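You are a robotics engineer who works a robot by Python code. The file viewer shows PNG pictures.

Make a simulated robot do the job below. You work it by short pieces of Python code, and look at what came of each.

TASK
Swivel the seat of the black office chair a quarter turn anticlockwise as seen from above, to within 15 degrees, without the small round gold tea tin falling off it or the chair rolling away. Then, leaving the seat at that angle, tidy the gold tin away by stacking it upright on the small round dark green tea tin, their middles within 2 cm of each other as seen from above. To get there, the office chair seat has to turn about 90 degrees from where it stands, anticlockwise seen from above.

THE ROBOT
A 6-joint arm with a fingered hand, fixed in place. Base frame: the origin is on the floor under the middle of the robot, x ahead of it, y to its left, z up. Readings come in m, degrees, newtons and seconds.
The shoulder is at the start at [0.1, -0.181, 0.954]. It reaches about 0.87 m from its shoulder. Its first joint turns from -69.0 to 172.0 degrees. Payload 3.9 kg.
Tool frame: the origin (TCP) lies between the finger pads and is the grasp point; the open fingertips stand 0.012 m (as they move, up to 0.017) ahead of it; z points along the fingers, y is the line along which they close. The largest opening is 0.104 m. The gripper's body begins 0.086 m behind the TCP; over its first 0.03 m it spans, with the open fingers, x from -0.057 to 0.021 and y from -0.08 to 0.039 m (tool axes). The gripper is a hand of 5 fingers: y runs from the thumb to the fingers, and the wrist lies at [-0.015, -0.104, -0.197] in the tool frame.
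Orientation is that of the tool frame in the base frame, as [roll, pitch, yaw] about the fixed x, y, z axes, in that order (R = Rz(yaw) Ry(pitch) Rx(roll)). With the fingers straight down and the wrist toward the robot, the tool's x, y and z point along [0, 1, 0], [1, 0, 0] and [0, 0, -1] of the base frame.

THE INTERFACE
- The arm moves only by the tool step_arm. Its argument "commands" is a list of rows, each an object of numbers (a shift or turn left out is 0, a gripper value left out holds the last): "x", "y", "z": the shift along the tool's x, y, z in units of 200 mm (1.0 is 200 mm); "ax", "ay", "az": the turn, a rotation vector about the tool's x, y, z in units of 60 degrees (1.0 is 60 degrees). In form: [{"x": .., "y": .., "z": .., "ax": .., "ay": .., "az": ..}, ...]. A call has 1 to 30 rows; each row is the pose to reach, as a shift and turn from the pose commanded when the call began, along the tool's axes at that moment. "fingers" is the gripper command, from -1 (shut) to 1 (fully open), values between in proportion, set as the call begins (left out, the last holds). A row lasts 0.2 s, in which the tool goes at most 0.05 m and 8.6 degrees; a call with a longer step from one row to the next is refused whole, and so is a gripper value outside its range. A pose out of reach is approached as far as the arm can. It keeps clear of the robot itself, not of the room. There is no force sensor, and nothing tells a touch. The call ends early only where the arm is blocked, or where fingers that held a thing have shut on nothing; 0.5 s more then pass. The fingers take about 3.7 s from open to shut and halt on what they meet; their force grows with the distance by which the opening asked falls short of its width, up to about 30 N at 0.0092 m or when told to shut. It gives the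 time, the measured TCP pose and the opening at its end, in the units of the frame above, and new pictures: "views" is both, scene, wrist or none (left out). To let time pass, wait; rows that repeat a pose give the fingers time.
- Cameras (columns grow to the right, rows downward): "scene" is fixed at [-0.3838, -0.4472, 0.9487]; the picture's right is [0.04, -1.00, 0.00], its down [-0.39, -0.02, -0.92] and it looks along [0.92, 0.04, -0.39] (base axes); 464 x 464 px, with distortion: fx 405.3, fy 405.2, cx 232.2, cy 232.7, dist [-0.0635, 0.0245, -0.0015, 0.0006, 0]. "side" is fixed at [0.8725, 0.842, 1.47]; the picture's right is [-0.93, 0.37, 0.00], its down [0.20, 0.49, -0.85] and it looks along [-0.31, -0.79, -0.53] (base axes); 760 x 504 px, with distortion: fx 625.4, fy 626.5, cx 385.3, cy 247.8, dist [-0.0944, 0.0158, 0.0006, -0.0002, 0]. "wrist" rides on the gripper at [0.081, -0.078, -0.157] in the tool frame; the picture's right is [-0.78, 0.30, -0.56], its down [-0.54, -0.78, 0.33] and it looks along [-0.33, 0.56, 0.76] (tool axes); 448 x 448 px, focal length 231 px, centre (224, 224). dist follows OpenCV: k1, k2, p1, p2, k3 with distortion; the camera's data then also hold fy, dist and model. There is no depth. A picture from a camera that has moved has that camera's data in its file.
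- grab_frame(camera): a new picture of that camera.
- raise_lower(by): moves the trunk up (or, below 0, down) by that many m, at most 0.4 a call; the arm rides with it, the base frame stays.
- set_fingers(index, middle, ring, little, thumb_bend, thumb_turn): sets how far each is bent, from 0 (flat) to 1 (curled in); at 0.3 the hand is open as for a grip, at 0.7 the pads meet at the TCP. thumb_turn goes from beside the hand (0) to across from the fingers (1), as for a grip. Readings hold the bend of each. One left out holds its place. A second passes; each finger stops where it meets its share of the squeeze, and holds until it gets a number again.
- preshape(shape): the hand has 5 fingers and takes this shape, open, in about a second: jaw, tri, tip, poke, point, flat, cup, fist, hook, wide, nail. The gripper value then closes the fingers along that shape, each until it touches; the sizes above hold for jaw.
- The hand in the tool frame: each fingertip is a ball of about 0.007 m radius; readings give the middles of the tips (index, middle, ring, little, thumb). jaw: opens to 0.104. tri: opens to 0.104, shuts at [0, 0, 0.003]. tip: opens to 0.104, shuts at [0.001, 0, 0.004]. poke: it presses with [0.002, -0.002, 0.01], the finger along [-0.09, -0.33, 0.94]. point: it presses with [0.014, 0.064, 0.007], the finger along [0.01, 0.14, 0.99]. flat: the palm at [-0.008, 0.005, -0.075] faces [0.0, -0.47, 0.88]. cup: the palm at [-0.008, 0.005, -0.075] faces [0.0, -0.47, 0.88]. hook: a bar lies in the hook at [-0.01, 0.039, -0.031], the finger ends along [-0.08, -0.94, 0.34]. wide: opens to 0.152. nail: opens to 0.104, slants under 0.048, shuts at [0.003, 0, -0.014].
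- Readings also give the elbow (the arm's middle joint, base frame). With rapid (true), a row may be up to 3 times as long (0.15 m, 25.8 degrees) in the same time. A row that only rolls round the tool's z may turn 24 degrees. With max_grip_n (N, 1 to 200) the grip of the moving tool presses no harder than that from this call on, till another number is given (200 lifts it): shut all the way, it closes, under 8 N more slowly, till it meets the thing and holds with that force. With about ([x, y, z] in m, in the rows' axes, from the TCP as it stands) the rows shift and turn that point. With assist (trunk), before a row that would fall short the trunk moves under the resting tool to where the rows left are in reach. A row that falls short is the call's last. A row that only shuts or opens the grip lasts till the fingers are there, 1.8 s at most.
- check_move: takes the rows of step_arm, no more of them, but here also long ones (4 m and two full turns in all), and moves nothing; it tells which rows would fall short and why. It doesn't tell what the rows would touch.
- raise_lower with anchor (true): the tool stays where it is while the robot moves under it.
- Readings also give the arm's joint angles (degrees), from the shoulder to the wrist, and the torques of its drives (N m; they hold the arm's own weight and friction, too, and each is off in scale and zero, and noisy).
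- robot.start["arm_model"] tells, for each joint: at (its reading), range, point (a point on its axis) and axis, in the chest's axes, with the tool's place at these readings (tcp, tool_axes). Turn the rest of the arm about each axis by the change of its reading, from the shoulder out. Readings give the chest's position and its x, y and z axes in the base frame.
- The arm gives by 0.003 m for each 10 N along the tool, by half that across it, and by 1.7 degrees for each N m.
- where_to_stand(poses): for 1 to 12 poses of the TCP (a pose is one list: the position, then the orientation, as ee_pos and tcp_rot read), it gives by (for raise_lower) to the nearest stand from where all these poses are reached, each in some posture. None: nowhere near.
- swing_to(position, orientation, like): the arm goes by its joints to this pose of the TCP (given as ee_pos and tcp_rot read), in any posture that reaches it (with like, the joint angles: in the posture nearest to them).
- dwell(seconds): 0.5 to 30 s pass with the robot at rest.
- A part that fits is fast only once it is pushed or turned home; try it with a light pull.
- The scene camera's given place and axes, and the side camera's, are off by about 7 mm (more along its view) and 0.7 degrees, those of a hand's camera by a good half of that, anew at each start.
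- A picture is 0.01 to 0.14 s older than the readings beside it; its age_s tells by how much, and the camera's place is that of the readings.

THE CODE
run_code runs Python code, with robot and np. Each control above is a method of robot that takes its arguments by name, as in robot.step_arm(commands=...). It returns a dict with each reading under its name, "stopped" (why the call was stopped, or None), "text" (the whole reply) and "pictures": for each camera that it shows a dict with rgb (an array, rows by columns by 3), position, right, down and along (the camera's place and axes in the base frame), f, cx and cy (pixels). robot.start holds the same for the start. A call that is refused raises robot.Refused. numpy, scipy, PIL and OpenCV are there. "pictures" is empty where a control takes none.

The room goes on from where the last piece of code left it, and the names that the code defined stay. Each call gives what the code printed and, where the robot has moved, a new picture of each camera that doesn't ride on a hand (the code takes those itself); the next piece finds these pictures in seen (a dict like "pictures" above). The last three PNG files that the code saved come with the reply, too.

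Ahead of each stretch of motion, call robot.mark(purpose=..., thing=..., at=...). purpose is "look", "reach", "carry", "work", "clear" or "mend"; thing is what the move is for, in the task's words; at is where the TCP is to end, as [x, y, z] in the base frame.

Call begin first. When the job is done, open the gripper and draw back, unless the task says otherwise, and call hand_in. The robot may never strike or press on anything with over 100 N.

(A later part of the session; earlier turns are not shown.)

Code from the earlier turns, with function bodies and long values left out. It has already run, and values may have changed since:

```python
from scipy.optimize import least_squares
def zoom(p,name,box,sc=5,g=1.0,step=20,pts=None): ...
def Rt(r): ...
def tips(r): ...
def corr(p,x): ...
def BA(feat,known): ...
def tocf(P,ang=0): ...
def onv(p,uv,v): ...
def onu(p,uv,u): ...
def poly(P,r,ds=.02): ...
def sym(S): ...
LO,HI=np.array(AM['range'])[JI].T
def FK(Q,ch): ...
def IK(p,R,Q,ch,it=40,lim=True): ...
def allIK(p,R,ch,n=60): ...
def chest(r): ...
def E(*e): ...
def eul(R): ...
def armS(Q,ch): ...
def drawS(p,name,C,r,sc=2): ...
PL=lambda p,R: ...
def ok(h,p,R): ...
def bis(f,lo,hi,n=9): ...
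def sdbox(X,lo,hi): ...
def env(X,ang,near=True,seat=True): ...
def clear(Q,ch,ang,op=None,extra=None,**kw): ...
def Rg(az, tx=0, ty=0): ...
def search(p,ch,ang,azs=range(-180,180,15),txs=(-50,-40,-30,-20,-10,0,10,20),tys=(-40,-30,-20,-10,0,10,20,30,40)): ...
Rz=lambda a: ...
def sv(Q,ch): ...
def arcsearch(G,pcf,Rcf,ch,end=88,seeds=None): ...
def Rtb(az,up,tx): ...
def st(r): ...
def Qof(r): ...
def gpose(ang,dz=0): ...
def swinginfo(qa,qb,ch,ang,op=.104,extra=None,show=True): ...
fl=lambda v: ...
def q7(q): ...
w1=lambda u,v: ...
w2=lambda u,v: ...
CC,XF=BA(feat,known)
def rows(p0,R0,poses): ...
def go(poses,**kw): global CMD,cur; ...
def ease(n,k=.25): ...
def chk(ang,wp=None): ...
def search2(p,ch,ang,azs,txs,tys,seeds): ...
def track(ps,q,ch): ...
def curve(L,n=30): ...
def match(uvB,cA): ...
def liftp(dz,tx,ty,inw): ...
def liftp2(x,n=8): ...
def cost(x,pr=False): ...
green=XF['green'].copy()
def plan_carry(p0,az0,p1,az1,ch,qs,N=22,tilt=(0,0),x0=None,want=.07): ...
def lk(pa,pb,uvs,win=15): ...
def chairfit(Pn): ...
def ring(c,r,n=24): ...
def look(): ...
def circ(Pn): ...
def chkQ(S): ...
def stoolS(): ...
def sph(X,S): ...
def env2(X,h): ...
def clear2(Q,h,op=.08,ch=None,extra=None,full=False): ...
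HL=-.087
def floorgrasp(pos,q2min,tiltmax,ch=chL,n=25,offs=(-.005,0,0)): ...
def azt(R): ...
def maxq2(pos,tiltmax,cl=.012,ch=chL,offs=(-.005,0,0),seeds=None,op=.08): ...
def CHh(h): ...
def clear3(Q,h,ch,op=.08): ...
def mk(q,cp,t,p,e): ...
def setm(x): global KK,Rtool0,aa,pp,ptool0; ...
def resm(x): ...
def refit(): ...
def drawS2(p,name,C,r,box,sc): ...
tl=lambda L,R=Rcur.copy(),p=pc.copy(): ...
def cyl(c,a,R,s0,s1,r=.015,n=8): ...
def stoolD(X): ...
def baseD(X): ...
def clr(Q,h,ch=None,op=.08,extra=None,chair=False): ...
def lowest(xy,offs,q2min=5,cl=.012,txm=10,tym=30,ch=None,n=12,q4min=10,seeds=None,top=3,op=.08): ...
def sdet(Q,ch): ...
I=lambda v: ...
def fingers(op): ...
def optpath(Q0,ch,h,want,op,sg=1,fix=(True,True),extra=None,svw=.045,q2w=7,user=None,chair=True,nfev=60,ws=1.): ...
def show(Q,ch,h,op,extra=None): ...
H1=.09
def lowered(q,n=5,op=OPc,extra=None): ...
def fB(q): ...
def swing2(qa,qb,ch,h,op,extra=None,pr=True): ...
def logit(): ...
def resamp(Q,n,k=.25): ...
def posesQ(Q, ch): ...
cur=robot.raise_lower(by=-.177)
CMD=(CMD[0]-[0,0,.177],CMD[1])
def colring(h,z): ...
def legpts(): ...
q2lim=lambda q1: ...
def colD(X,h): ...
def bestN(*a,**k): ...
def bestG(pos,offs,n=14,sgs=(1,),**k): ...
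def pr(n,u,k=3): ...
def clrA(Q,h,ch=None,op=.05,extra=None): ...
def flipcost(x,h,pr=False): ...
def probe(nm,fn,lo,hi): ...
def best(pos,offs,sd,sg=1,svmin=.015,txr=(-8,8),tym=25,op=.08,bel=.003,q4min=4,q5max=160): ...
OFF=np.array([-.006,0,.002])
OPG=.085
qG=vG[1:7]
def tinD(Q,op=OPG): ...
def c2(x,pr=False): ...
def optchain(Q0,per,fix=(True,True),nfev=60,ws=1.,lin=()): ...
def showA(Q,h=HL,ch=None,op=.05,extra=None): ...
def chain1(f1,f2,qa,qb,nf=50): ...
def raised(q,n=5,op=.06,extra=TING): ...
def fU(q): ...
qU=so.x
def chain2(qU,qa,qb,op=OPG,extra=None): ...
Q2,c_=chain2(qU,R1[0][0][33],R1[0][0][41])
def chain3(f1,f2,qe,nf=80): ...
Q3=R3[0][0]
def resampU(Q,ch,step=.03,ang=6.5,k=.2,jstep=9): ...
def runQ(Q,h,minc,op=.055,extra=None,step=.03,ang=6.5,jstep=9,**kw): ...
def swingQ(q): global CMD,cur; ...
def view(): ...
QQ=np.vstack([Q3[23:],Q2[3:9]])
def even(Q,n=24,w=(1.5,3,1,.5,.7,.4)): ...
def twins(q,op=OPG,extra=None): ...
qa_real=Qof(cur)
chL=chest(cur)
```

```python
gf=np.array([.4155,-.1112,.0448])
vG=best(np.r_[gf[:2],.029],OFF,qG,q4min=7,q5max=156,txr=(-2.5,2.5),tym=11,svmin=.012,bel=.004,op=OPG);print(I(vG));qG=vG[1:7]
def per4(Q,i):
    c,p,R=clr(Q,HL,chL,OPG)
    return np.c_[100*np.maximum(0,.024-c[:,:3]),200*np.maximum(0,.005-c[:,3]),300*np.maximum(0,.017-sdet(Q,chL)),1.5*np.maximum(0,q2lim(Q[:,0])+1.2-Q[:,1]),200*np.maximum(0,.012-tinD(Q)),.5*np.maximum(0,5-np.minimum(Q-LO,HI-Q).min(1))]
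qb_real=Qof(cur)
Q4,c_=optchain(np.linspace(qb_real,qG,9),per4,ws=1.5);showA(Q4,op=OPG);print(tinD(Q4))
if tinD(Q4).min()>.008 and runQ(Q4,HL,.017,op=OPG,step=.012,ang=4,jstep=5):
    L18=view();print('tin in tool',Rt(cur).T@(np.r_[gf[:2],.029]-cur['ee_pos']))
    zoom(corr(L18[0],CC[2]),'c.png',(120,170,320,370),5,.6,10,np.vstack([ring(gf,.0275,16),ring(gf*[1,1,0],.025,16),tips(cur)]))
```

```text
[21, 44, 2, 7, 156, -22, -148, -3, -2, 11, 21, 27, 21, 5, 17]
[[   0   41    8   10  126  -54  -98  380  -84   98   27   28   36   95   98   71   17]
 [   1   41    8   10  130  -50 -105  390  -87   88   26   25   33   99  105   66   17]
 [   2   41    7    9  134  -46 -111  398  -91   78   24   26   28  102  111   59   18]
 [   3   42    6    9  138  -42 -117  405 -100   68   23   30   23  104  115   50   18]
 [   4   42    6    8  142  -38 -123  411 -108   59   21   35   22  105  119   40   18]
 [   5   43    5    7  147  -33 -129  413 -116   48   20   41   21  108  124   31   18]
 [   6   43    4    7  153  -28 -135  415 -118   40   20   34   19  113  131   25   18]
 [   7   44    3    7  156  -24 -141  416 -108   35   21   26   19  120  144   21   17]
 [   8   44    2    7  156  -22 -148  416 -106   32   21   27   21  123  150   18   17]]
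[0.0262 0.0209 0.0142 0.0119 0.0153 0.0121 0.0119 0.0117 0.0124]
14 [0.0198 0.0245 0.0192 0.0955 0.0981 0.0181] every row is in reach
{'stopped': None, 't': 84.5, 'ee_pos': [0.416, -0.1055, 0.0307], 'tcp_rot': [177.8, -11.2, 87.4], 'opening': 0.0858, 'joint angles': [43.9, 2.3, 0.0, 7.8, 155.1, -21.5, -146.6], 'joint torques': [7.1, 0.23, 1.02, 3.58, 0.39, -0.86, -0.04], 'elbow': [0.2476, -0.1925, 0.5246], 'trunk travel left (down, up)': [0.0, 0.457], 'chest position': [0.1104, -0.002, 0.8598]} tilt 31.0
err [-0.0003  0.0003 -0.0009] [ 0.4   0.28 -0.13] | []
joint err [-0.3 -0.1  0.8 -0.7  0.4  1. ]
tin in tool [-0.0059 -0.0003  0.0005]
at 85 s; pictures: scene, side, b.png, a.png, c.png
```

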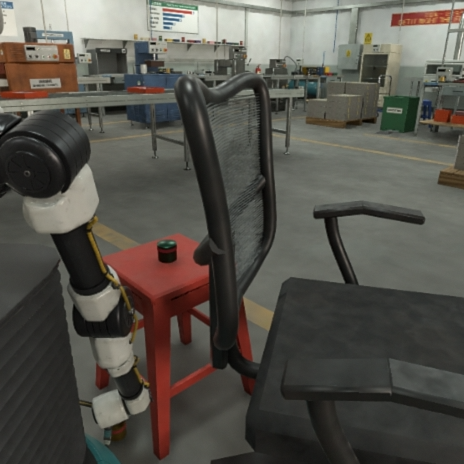

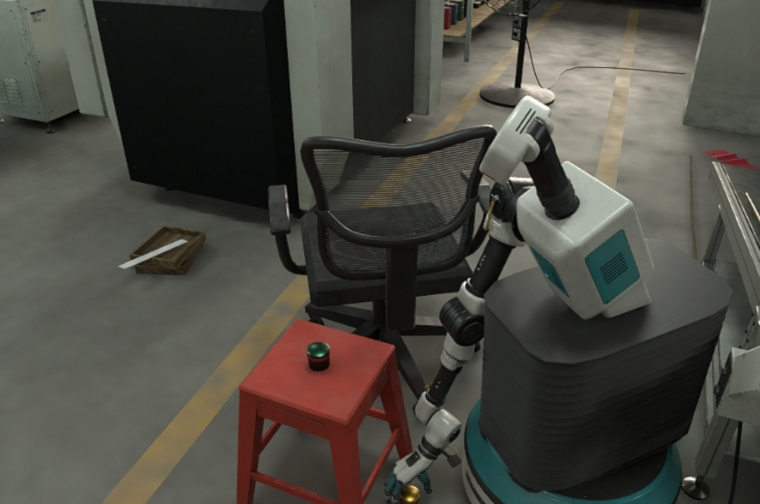

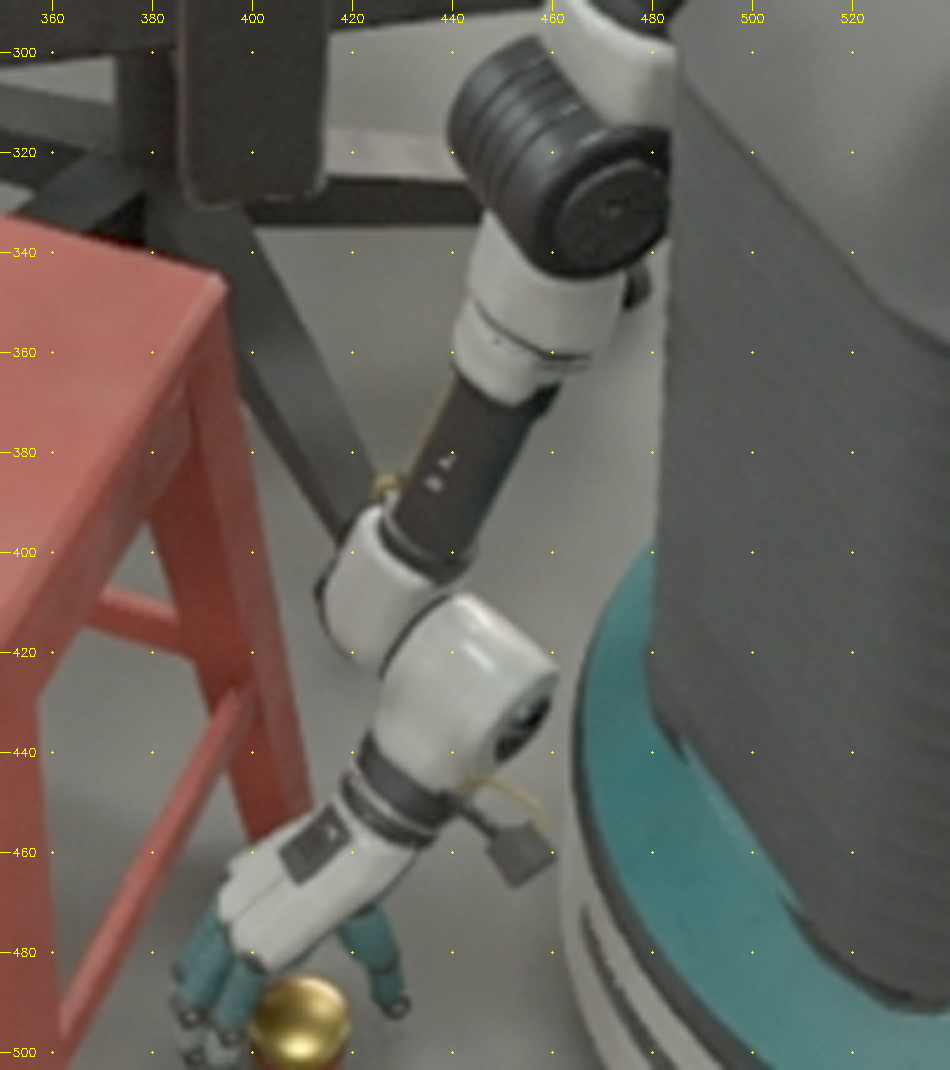

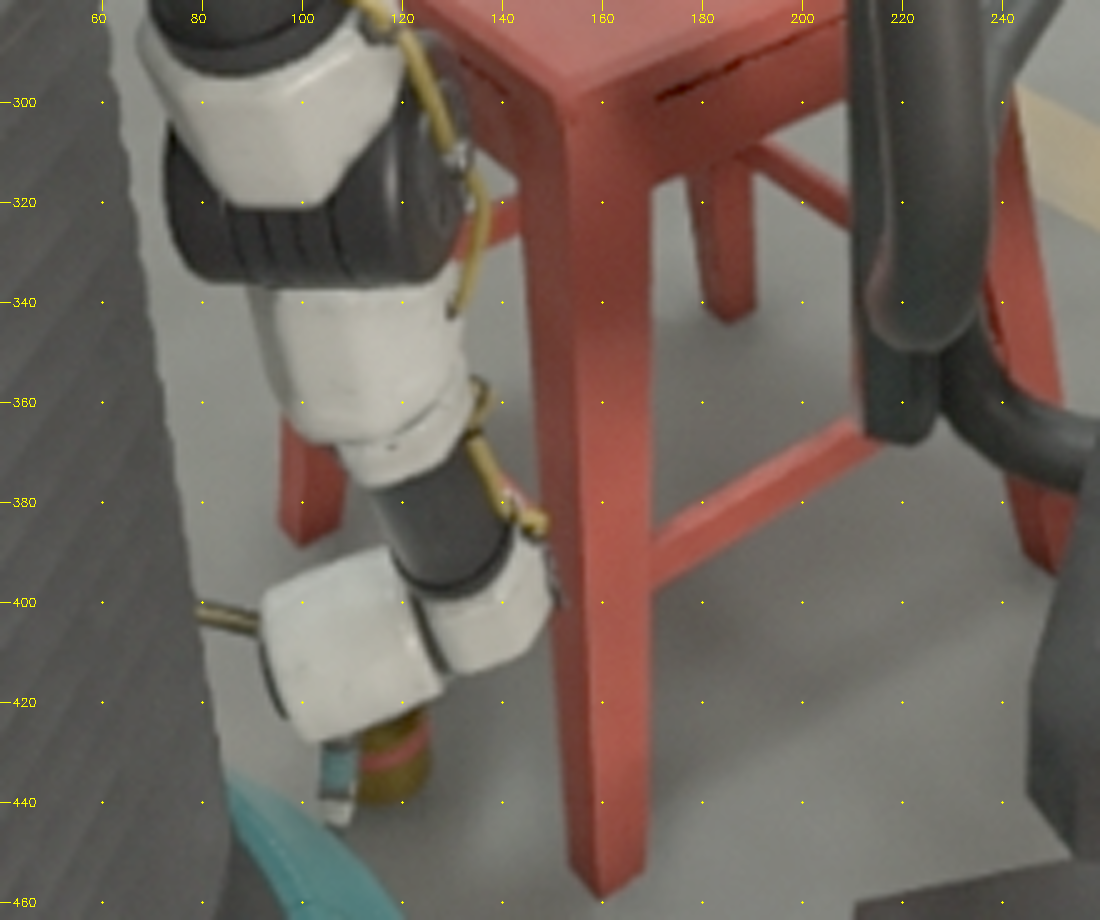

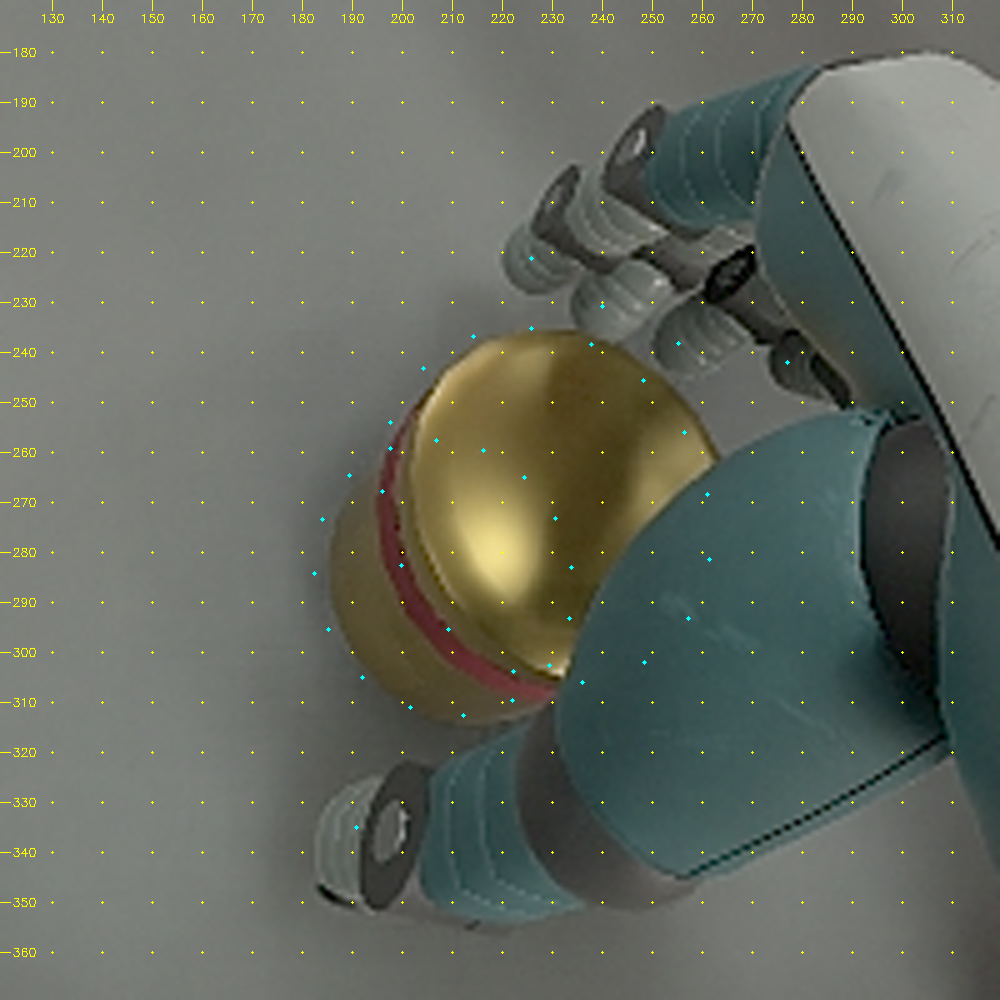

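```python
pg=CMD[0]+CMD[1]@np.array([-.003,-.0005,0])
print(track([(FK(Qof(cur),chL)[0][0]+pg-CMD[0],FK(Qof(cur),chL)[1][0])],Qof(cur),chL))
robot.mark(purpose='mend',thing='small round gold tea tin',at=fl(pg))
go([(pg,CMD[1])]*8,fingers=-1,max_grip_n=200);print(cur['bend'],cur['fingertips']);logit()
L19=view();zoom(corr(L19[0],CC[2]),'c.png',(120,170,320,370),5,.6,10,np.vstack([ring(gf,.0275,16),ring(gf*[1,1,0],.025,16),tips(cur)]))
rr_=robot.check_move(commands=[{'z':0}]);print((np.array(rr_['fingertips at the last pose, as now bent (base frame)'])-CMD[0])@CMD[1])
```

```text
[[  43.6211    2.5268    8.3869  154.2925  -21.3175 -145.6853]]
{'stopped': None, 't': 86.6, 'ee_pos': [0.4153, -0.109, 0.0309], 'tcp_rot': [177.8, -11.2, 87.4], 'opening': 0.0484, 'joint angles': [43.3, 2.6, 0.0, 8.9, 154.0, -21.2, -145.2], 'joint torques': [7.35, -0.39, 0.68, 3.53, 0.39, -0.82, -0.04], 'elbow': [0.242, -0.1948, 0.5235], 'trunk travel left (down, up)': [0.0, 0.457], 'chest position': [0.1103, -0.002, 0.8598]} tilt 31.0
err [-0.0004 -0.0003 -0.0001] [ 0.4   0.28 -0.13] | []
[0.52, 0.52, 0.6, 0.62, 0.5, 1.0] [[0.0061, 0.0295, 0.0033], [-0.0106, 0.0296, 0.0038], [-0.0275, 0.02, 0.0011], [-0.0418, 0.0198, -0.0121], [0.0002, -0.0345, 0.0031]]
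[[ 0.0055  0.03    0.0044]
 [-0.0108  0.0296  0.0043]
 [-0.0269  0.0205  0.0008]
 [-0.0419  0.0188 -0.0123]
 [ 0.0005 -0.0349  0.0026]]
at 87 s; pictures: scene, side, b.png, a.png, c.png
```

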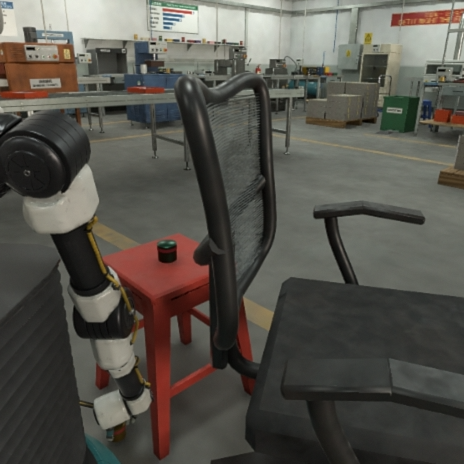

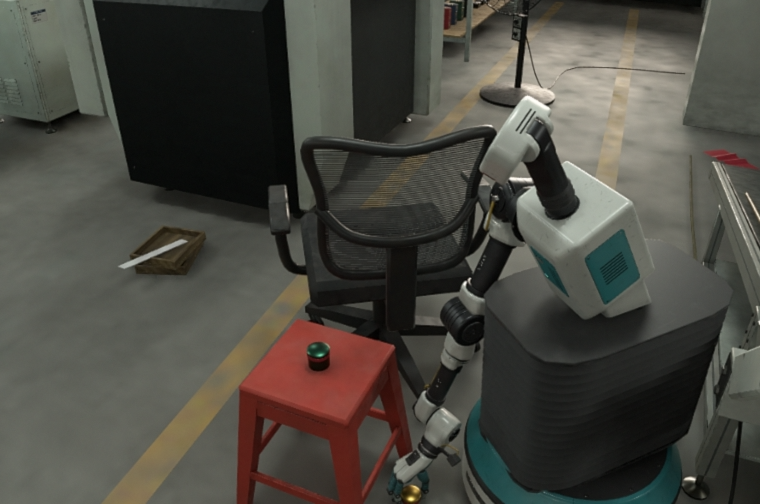

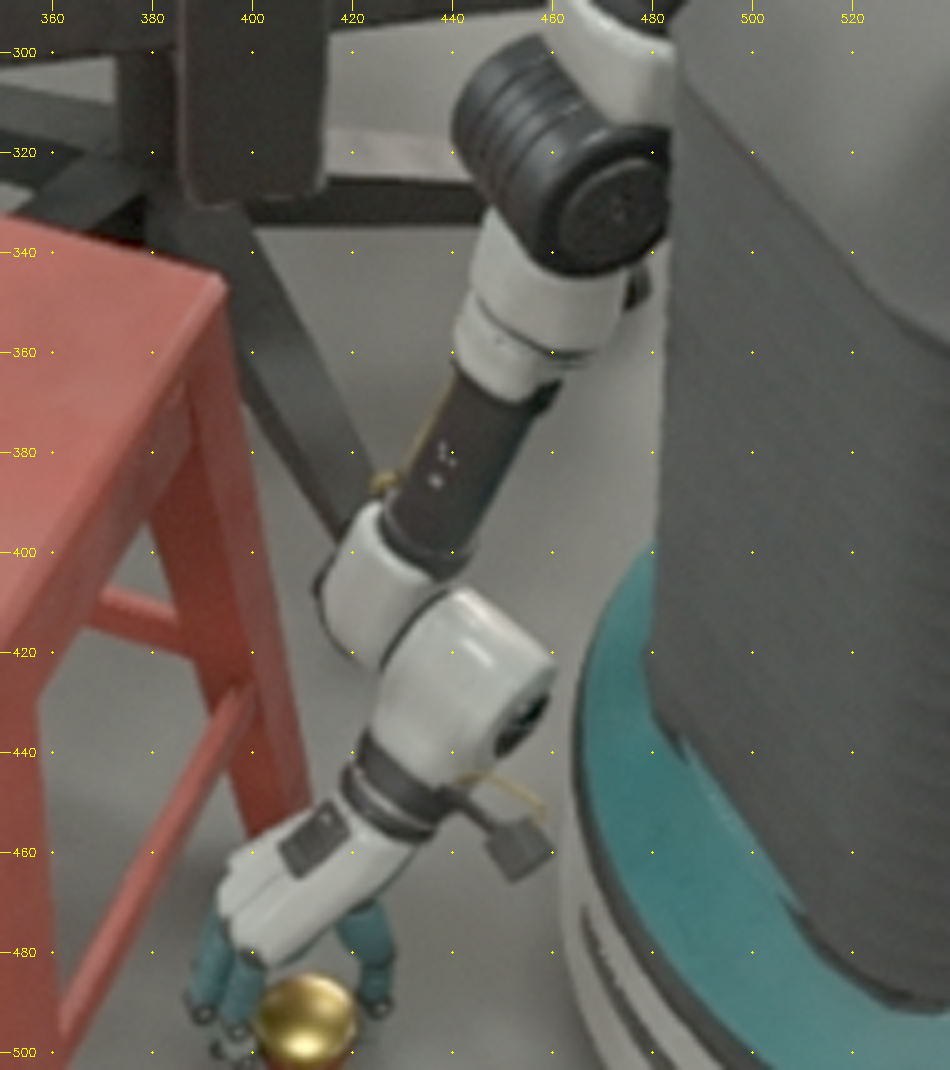

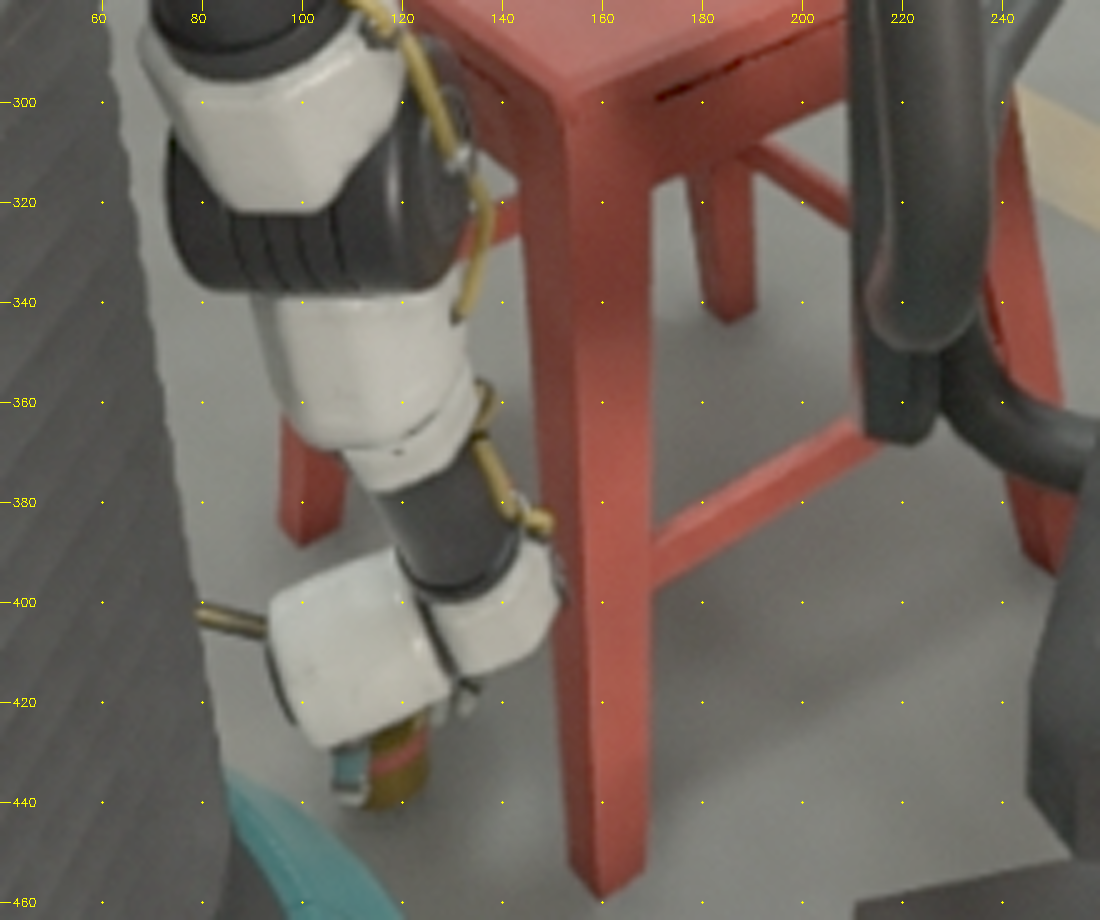

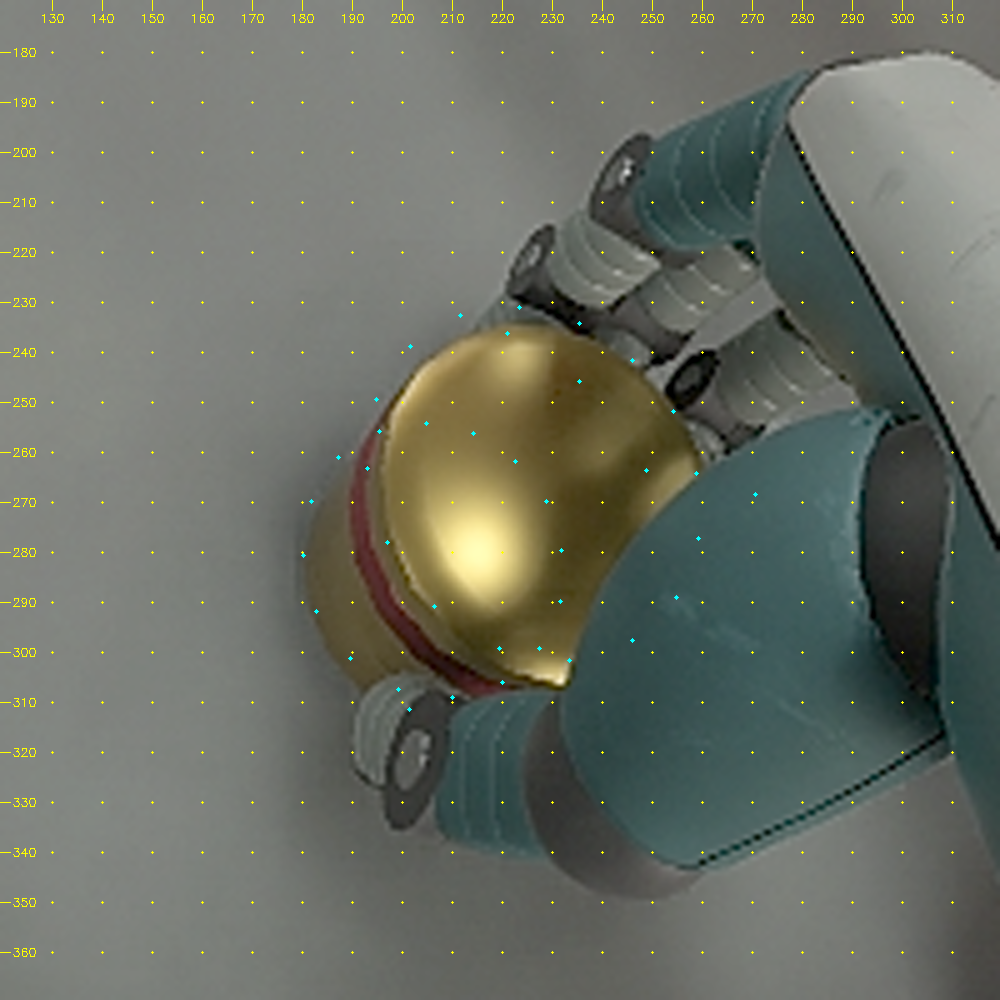

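```python
Rgr=Rt(cur);pgr=np.array(cur['ee_pos']);cb=pgr+Rgr@np.array([-.003,-.002,.003]);cb[2]=0;BOT=Rgr.T@(cb-pgr);UP=Rgr.T@np.array([0,0,1.]);print(BOT,UP)
TING=np.array([np.r_[BOT+UP*.0225,.0345]]);Wref=L19[0]
Qr=np.vstack([Qof(cur),Q4[::-1][2:]]);Qr,_=optchain(np.linspace(Qof(cur),qb_real,8),lambda Q,i:np.c_[100*np.maximum(0,.026-clr(Q,HL,chL,.05,TING)[0][:,:3]),300*np.maximum(0,.016-sdet(Q,chL)),1.5*np.maximum(0,q2lim(Q[:,0])+1.2-Q[:,1])],ws=1.5)
showA(Qr,op=.05,extra=TING)
def rimz(Q):
    p,R=FK(Q,chL)[:2];pts=(ring(cb,.025)-pgr)@Rgr;return (pts@R.transpose(0,2,1)+p[:,None])[...,2].min(1)
print(rimz(Qr))
def hold():
    W=robot.grab_frame(camera='wrist')['pictures']['wrist'];zoom(W,'c.png',(150,180,300,350),5,.6,10);print(cur['bend'],cur['fingertips']);return W
if runQ(Qr,HL,.018,op=.05,extra=TING,step=.014,ang=5,jstep=6):
    hold();qa=qa_real+[-1,.3,2,0,0,0];twins(qa,.05,TING);showA(np.linspace(Qof(cur),qa,7),op=.05,extra=TING)
```

```text
[-0.0083 -0.003   0.0298] [ 0.1942  0.0377 -0.9802]
[[   0   43    3    9  154  -21 -145  415 -108   31   19   28   21  123  149  -12   14]
 [   1   43    4    7  162  -27 -139  429 -117   43   22   29   22  117  136    0   16]
 [   2   43    5    7  159  -32 -133  436 -120   55   22   36   24  112  128   11   16]
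 [   3   42    6    8  151  -37 -127  431 -113   64   21   41   22  108  122   20   16]
 [   4   42    6    9  143  -42 -120  420 -102   72   22   37   23  105  117   29   17]
 [   5   41    7    9  135  -46 -113  402  -93   78   25   26   26  103  112   35   17]
 [   6   41    8   10  130  -50 -105  392  -88   88   26   26   33   99  105   45   17]
 [   7   41    8   10  126  -54  -98  380  -84   98   27   28   36   95   98   55   17]]
[0.0002 0.0089 0.018  0.0255 0.0331 0.0381 0.0475 0.0568]
14 [ 0.0193  0.0249  0.021   0.0955  0.098  -0.0117] every row is in reach
{'stopped': None, 't': 90.0, 'ee_pos': [0.3784, -0.0869, 0.0983], 'tcp_rot': [171.3, -47.3, 95.4], 'opening': 0.0389, 'joint angles': [41.7, 8.5, 0.0, 8.8, 126.2, -54.7, -99.9], 'joint torques': [6.55, 1.73, 1.09, 3.02, 0.54, -0.93, -0.04], 'elbow': [0.231, -0.2316, 0.528], 'trunk travel left (down, up)': [0.0, 0.457], 'chest position': [0.1102, -0.0022, 0.8598]} tilt 31.0
err [-0.0018 -0.0016  0.0006] [-0.02 -0.12  0.13] | []
joint err [ 0.7  0.2 -1.6  0.4 -0.7 -1.4]
[0.54, 0.53, 0.6, 0.59, 0.55, 1.0] [[0.0069, 0.0277, 0.0037], [-0.0109, 0.0288, 0.0035], [-0.0276, 0.0203, -0.0002], [-0.0428, 0.0225, -0.012], [0.0003, -0.0312, 0.003]]
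    [32, 12, 13, -82, 68, 36] [-28, 28, -7, 64, -35, -47] q2 margin 3.7 [0.0236]
    [26, 13, 47, 88, -67, -113] [25, 26, 18, 55, 53, 56] q2 margin 4.6 [-0.0425]
[[   0   42    8    9  126  -55 -100  379  -86   99   26   28   37   93   96   56   20]
 [   1   39    9   15  120  -57 -102  367  -90   99   25   27   42   91   89   56   10]
 [   2   36   10   22  114  -59 -104  355  -95   99   25   29   34   85   82   56    0]
 [   3   34   11   28  107  -61 -107  342 -102   99   26   35   30   79   74   56  -11]
 [   4   31   11   34  101  -63 -109  328 -113   99   28   44   30   71   67   56  -21]
 [   5   29   12   41   95  -65 -111  315 -125   99   29   58   22   63   59   56  -32]
 [   6   26   13   47   88  -67 -113  303 -140  100   29   77   18   55   53   57  -42]]
at 90 s; pictures: scene, side, c.png
```

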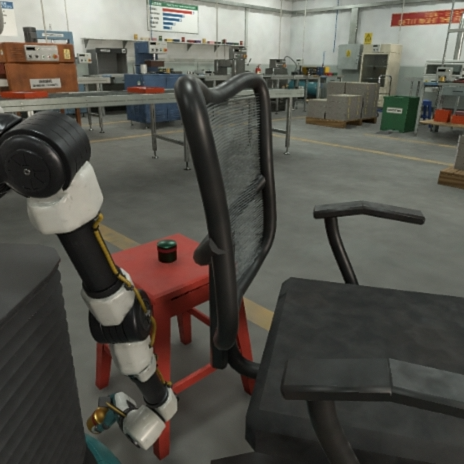

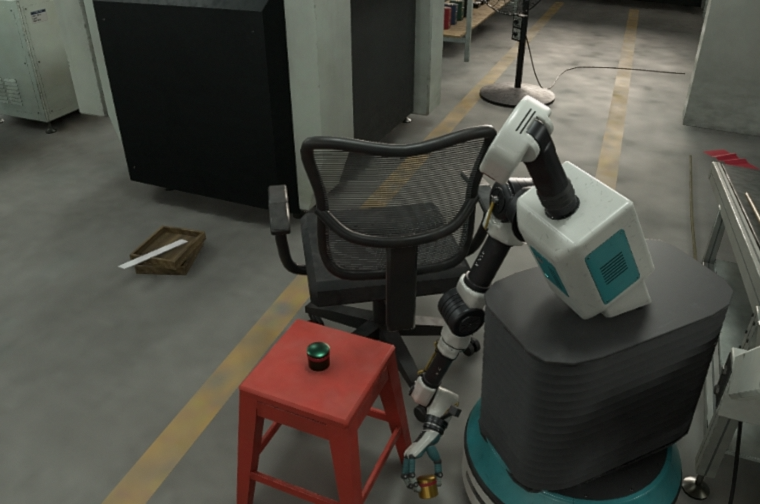

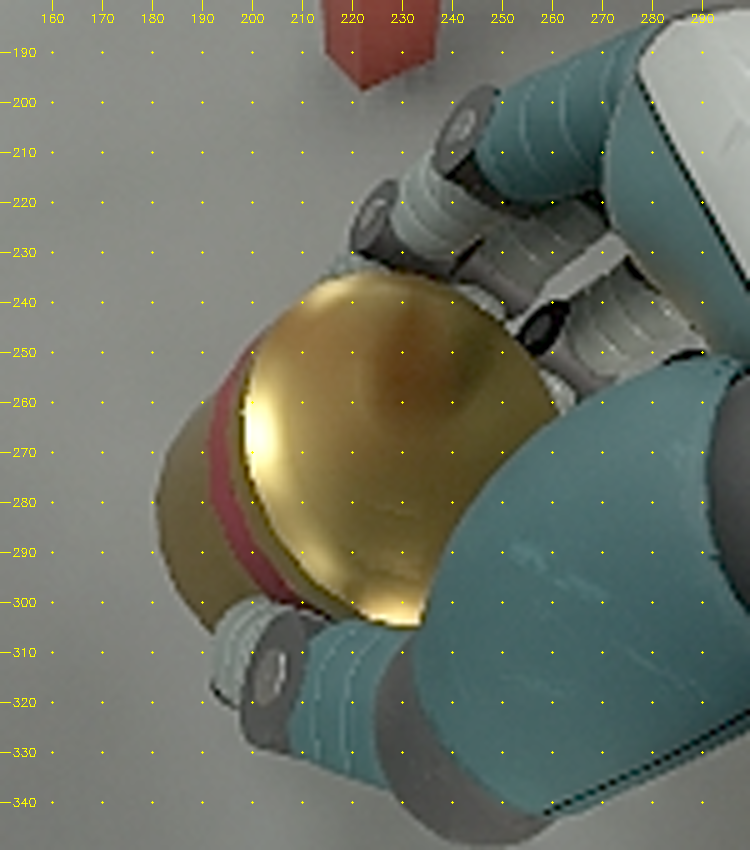

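```python
Wh0=robot.grab_frame(camera='wrist')['pictures']['wrist'];qn=Qof(cur)
def fU2(q,pr=False):
    o,p=raised(q,extra=TING);o=o[0];S=np.linspace(qn,q,15);c=clrA(S,HL,chL,.05,TING)[0][:,:5]
    if pr:showA(S,op=.05,extra=TING);print(np.c_[o[:,:6],o[:,6:]*1000].round(0).astype(int))
    return np.r_[(60*np.maximum(0,[.04,.04,.04,.05]-o[:,6:10])).ravel(),200*np.maximum(0,.04+o[:,10]),100*o[:,11],.6*np.maximum(0,9-o[:,1]),(80*np.maximum(0,np.linspace(.025,.04,15)[:,None]-c)).ravel(),np.maximum(0,q2lim(S[:,0])+1-S[:,1]),.004*(q-qn)]
so=least_squares(fU2,qU,diff_step=1e-3,max_nfev=60);qU2=so.x;print(so.cost);fU2(qU2,True);twins(qU2,.05,TING);swing2(qn,qU2,chL,HL,.05,TING);
```

```text
0.20843248588436308
[[   0   42    8    9  126  -55 -100  379  -86   99   26   28   37   93   96   56   20]
 [   1   38    9   16  121  -55  -99  371  -88   97   26   26   41   95   93   54    8]
 [   2   35    9   24  116  -55  -98  363  -90   97   26   26   39   94   90   54   -4]
 [   3   32    9   32  111  -55  -97  355  -93   98   27   27   35   90   87   55  -16]
 [   4   28   10   39  106  -55  -96  348  -98  100   28   28   32   86   83   57  -28]
 [   5   25   10   47  101  -55  -96  341 -103  104   29   29   32   82   79   60  -39]
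 [   6   22   10   54   95  -55  -95  335 -109  109   30   31   33   78   75   66  -49]
 [   7   18   11   62   90  -55  -94  330 -116  117   33   32   33   77   74   73  -58]
 [   8   15   11   69   85  -55  -93  326 -123  127   35   34   33   75   74   83  -66]
 [   9   12   11   77   80  -55  -92  324 -130  139   38   37   34   73   71   96  -73]
 [  10    8   12   85   75  -55  -91  324 -137  155   41   41   37   65   66  112  -78]
 [  11    5   12   92   70  -55  -91  324 -145  173   44   44   41   54   57  130  -82]
 [  12    2   12  100   65  -55  -90  326 -152  195   48   48   46   49   56  152  -85]
 [  13   -2   13  107   60  -55  -89  329 -159  220   53   51   60   51   67  178  -86]
 [  14   -5   13  115   54  -55  -88  332 -165  249   50   53   81   54   86  208  -85]]
[[ -5  13 115  54 -55 -88  50  53  81  54 -85   0]
 [ -6  12 110  54 -56 -89  54  54 104  53 -88   0]
 [ -6  11 105  54 -57 -90  59  57 127  51 -90   0]
 [ -7  10 101  54 -57 -91  64  60 149  50 -91   0]
 [ -8   9  97  54 -58 -92  69  59 172  48 -92   0]]
    [-5, 13, 115, 54, -55, -88] [26, 26, 32, 49, 56, 54] q2 margin 4.7 [-0.085]
    [-4, 22, 93, -101, 45, 68] [-37, 28, 11, -25, -24, -32] q2 margin 13.9 [0.0733]
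dev 0.043709055735076226 sink 0.0014748742248997249 [0.0256 0.0262 0.0318 0.0239 0.0495 0.2387]
[[ 0.3788 -0.0865  0.0985]
 [ 0.3604 -0.0908  0.0972]
 [ 0.3428 -0.1009  0.1024]
 [ 0.3299 -0.1155  0.1168]
 [ 0.3239 -0.1325  0.144 ]
 [ 0.3252 -0.1497  0.1872]
 [ 0.3322 -0.1652  0.249 ]]
at 90 s; pictures: none, as the robot has not moved
```

```python
swingQ(qU2);print(cur['fingertips'])
if not cur['stopped'] and cur['opening']>.033 and np.abs(Qof(cur)-qU2).max()<4:
    robot.mark(purpose='mend',thing='small round gold tea tin',at=fl(CMD[0]+[0,0,.177]))
    cur=robot.raise_lower(by=.177);st(cur);print(cur['text'].split('chest axes')[-1]);logit();refit();CMD=(CMD[0]+[0,0,.177],CMD[1]);print(CMD[0],eul(CMD[1]))
    Wh1=hold();ch=chest(cur)
    Rpl=Rz(22)@Rgr;ppl=np.r_[green[:2],.5046+.05]-Rpl@BOT
    qP=track([(ppl,Rpl)],[30,8,80,24,-60,-28],ch)[0]
    Q0=np.vstack([np.linspace(Qof(cur),[10,9,110,45,-68,-55],7),np.linspace([10,9,110,45,-68,-55],qP,10)[1:]])
    QU=optpath(Q0,ch,H1,[.06,.05,.04,.02,.05,.04],.05,sg=-1,extra=TING,q2w=8,user=lambda Q,p,R,i:1.5*(R@UP)[:,:2]);show(QU,ch,H1,.05,TING)
```

```text
Traceback (most recent call last):
  File "code73", line 2, in <module>
    swingQ(qU2);print(cur['fingertips'])
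    ~~~~~~^^^^^
  File "code65", line 16, in swingQ
    cur=robot.swing_to(position=fl(p),orientation=fl(eul(R)),like=q7(q));st(cur);CMD=(p,R);logit();print('joint err',(Qof(cur)-q).round(1),np.array(cur['ee_pos'])-p)
Refused: it found no way there; nothing moved
at 90 s; pictures: scene, side
```

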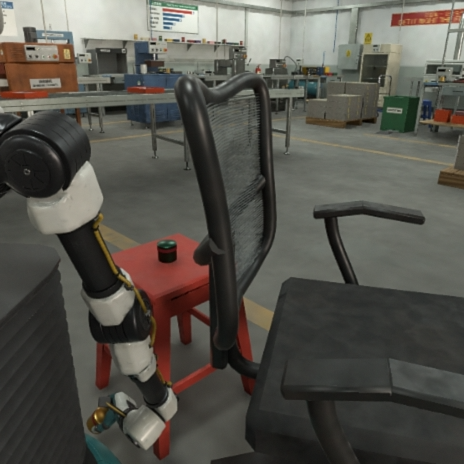

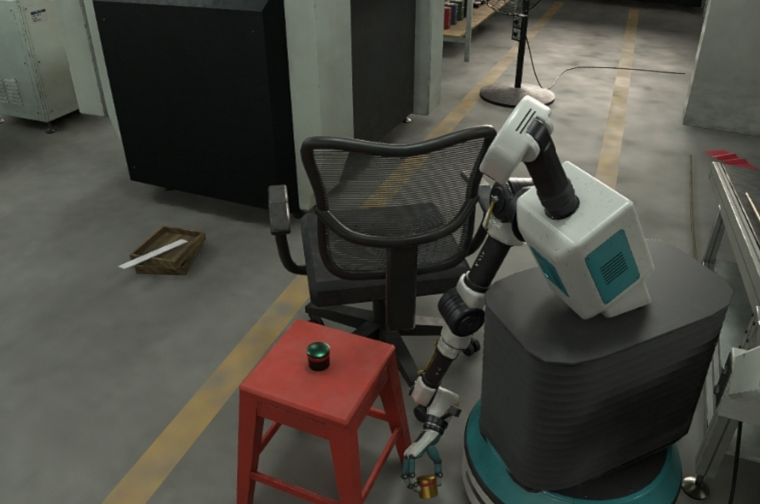

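```python
done=False
for qt in(qn+(qU2-qn)*.36+[0,.5,0,0,-1.5,0],np.array([27,11,44,97,-61,-103.]),qa_real):
    c=clrA(np.linspace(qn,qt,12),HL,chL,.05,TING)[0].min(0);print(I(qt),c)
    if c[:5].min()<.018:continue
    try: swingQ(qt);done=True;break
    except robot.Refused as e: print(e)
if done:
    refit();hold()
    def per5(Q,i):
        c,p,R=clrA(Q,HL,chL,.05,TING)
        return np.c_[80*np.maximum(0,np.array([.036,.042,.036,.045,.045])-c[:,:5]),200*np.maximum(0,.038+sdet(Q,chL)),1.5*np.maximum(0,9.8-Q[:,1])]
    Q5,_=optchain(np.linspace(Qof(cur),qU2,12),per5,ws=1.5);showA(Q5,op=.05,extra=TING);print(chkQ(Q5[1:]))
```

```text
[25, 11, 47, 100, -56, -96] [0.0251 0.027  0.0348 0.0772 0.0738 0.0551]
{'stopped': None, 't': 92.5, 'ee_pos': [0.3389, -0.1038, 0.1053], 'tcp_rot': [159.9, -31.2, 129.9], 'opening': 0.0389, 'joint angles': [25.1, 10.4, 0.0, 46.8, 100.4, -56.1, -95.6], 'joint torques': [4.15, 3.08, 1.01, 4.98, 0.73, -0.88, -0.1], 'elbow': [0.1396, -0.2412, 0.5139], 'trunk travel left (down, up)': [0.0, 0.457], 'chest position': [0.1099, -0.0023, 0.86]} tilt 31.0
joint err [ 0.2 -0.2 -0.2  0.1  0.3  0. ] [ 0.0001  0.0007 -0.0007]
pos err mm [0.8 1.2 1.9 0.9 0.9 1.2 0.8 2.  1.5 1.7 0.8 1.3 1.4 1.5 1.5 0.5 1.6 1.1 1.3 0.8 0.5 1.6]
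[0.54, 0.53, 0.6, 0.59, 0.55, 1.0] [[0.0069, 0.0277, 0.0037], [-0.0109, 0.0288, 0.0035], [-0.0276, 0.0203, -0.0002], [-0.0428, 0.0225, -0.012], [0.0003, -0.0312, 0.003]]
[[   0   25   10   47  100  -56  -96  340 -104  106   27   33   35   78   75   63  -39]
 [   1   23   11   53   96  -58  -96  334 -108  116   30   38   34   72   69   73  -49]
 [   2   20   11   59   92  -58  -96  332 -115  121   31   39   34   70   67   77  -57]
 [   3   17   11   66   88  -57  -97  328 -123  124   32   40   34   71   70   80  -64]
 [   4   14   11   72   83  -56  -95  327 -127  131   35   41   35   72   71   88  -70]
 [   5   12   12   78   79  -56  -93  325 -133  141   37   42   36   70   68   98  -75]
 [   6    9   12   84   75  -56  -92  323 -138  153   40   43   37   64   65  110  -78]
 [   7    6   12   90   71  -55  -91  323 -143  168   43   44   39   56   58  125  -82]
 [   8    3   12   96   67  -55  -90  324 -149  185   47   47   43   50   55  142  -84]
 [   9    0   12  103   63  -55  -89  326 -154  204   50   49   48   50   59  161  -85]
 [  10   -2   13  109   59  -55  -89  329 -160  225   53   51   64   52   70  183  -86]
 [  11   -5   13  115   54  -55  -88  332 -165  249   50   53   81   55   86  208  -85]]
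every row is in reach
at 93 s; pictures: scene, side, c.png
```

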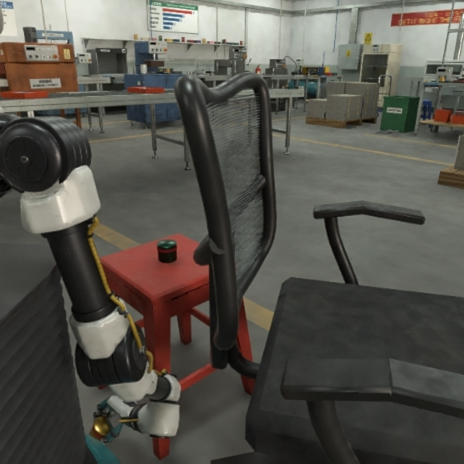

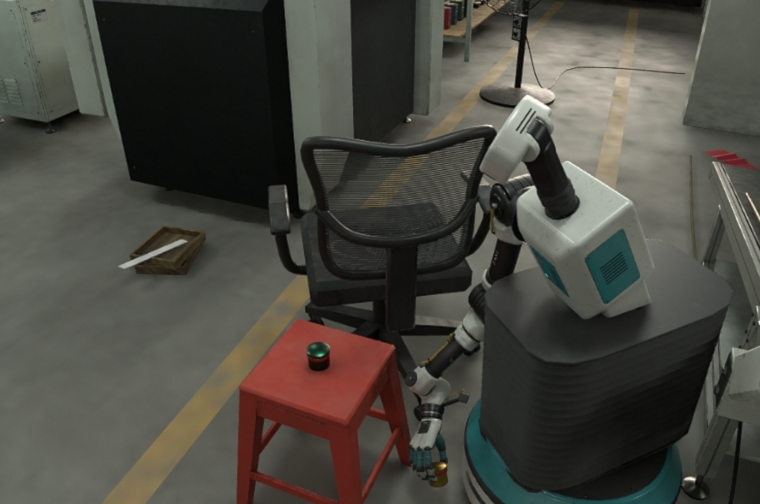

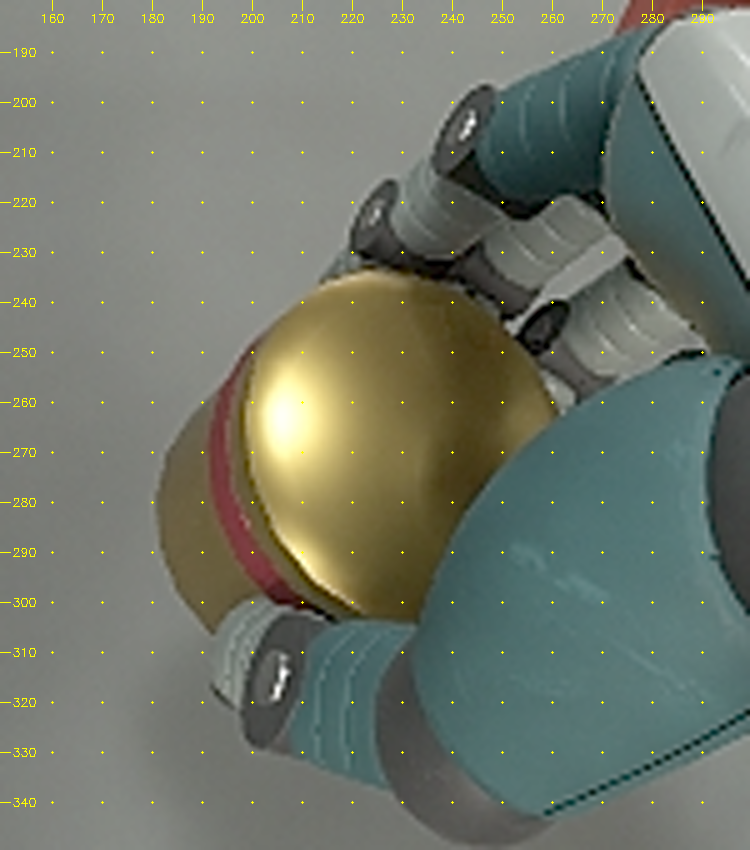

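```python
if runQ(Q5,HL,.024,op=.05,extra=TING,jstep=8) and cur['opening']>.033:
    o,_=raised(Qof(cur),extra=TING);print(o[0,:,6:10].min(0))
    robot.mark(purpose='mend',thing='small round gold tea tin',at=fl(CMD[0]+[0,0,.177]))
    cur=robot.raise_lower(by=.177);st(cur);print(cur['text'].split('chest axes')[-1]);logit();refit();CMD=(CMD[0]+[0,0,.177],CMD[1]);print(CMD[0],eul(CMD[1]))
    Wh1=hold();ch=chest(cur)
    Rpl=Rz(22)@Rgr;ppl=np.r_[green[:2],.5046+.04]-Rpl@BOT
    qP=track([(ppl,Rpl)],[30,8,80,24,-60,-28],ch)[0];print(qP)
    Q0=np.vstack([np.linspace(Qof(cur),[10,9,110,45,-68,-55],7),np.linspace([10,9,110,45,-68,-55],qP,10)[1:]])
    QU=optpath(Q0,ch,H1,[.06,.05,.04,.02,.05,.035],.05,sg=-1,extra=TING,q2w=8,user=lambda Q,p,R,i:1.5*(R@UP)[:,:2]);show(QU,ch,H1,.05,TING)
```

```text
12 [0.0273 0.033  0.0337 0.049  0.055  0.0632] every row is in reach
{'stopped': None, 't': 95.3, 'ee_pos': [0.3316, -0.1652, 0.2497], 'tcp_rot': [172.3, 12.3, 159.8], 'opening': 0.039, 'joint angles': [-4.9, 12.9, 0.0, 115.2, 54.1, -55.3, -87.4], 'joint torques': [-1.03, 2.52, 0.7, 8.54, 0.28, 0.31, -0.02], 'elbow': [-0.0216, -0.2564, 0.5601], 'trunk travel left (down, up)': [0.0, 0.457], 'chest position': [0.1097, -0.0034, 0.8599]} tilt 31.0
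err [ 0.0001 -0.0003  0.0009] [ 0.22  0.03 -0.15] | []
joint err [ 0.1  0.1  0.3 -0.3 -0.1  0.6]
[0.0482 0.0524 0.0836 0.0479]
{'stopped': None, 't': 98.1, 'ee_pos': [0.3311, -0.1655, 0.4247], 'tcp_rot': [172.4, 12.4, 159.8], 'opening': 0.039, 'joint angles': [-7.9, 9.3, 0.0, 97.4, 54.1, -57.4, -92.1], 'joint torques': [2.96, 1.85, 1.11, 8.65, 0.17, 0.11, 0.06], 'elbow': [-0.0185, -0.2325, 0.744], 'trunk travel left (down, up)': [-0.177, 0.28], 'chest position': [0.0252, -0.0016, 1.0677]} tilt 11.8
: [[0.9788, 0.0005, -0.2046], [0.0, 1.0, 0.0024], [0.2046, -0.0023, 0.9788]]
pos err mm [0.9 1.2 2.  0.9 0.9 1.2 0.9 2.2 1.5 1.6 0.9 1.4 1.4 1.4 1.3 0.7 1.8 1.  1.5 0.7 0.5 1.4 2.6 1.6]
[ 0.3315 -0.1649  0.4258] [172.5065  12.4006 159.9922]
[0.54, 0.53, 0.6, 0.59, 0.55, 1.0] [[0.0046, 0.0278, 0.0039], [-0.0109, 0.0288, 0.0035], [-0.0279, 0.0209, -0.0005], [-0.0428, 0.0225, -0.012], [0.0005, -0.0316, 0.0031]]
[ 32.8625  12.5969  77.6313  36.1239 -66.1767 -21.4679]
[[  -8    9   97   54  -57  -92  331 -164  424   71   -7  -13   70   57  170   31   50  200  -92]
 [  -6    9   97   53  -65  -79  319 -149  431   66   -8    0   89   53  157   26   50  202 -100]
 [  -4    8   98   51  -71  -69  320 -142  444   62   -6    8   89   50  161   24   49  194 -105]
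 [  -1    8   99   49  -75  -62  334 -142  463   59   -4   11   79   50  181   24   50  178 -108]
 [   2    8  101   48  -79  -56  356 -143  484   58   -3   13   68   52  209   24   57  163 -110]
 [   5    8  102   47  -81  -52  380 -143  507   56   -3   13   63   59  240   24   69  151 -110]
 [   9    8  102   47  -83  -48  406 -143  529   54   -3   13   60   69  272   24   80  136 -110]
 [  12    8  102   46  -83  -44  432 -148  547   52   -3   13   60   80  304   25   96  119 -111]
 [  15    9  101   44  -83  -41  457 -156  562   48   -3   12   64   92  334   27   89  104 -112]
 [  18    9   99   43  -82  -37  482 -165  574   45   -2   11   73  104  363   30   82   92 -113]
 [  21   10   97   42  -81  -33  507 -175  584   40   -2   11   83  116  391   33   78   77 -115]
 [  24   10   94   41  -78  -30  532 -186  592   36   -3   11   91  129  418   36   76   64 -116]
 [  27   11   91   40  -76  -27  555 -197  598   31   -3   11   97  141  442   39   75   54 -116]
 [  29   11   88   39  -73  -25  576 -209  599   27   -4   11   98  153  452   41   76   46 -114]
 [  31   12   83   38  -69  -23  593 -225  594   23   -4   12   93  164  455   44   78   34 -110]
 [  33   13   78   36  -66  -21  600 -245  576   19   -2   11   75  173  457   48   78   14 -105]]
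at 98 s; pictures: scene, side, c.png
```

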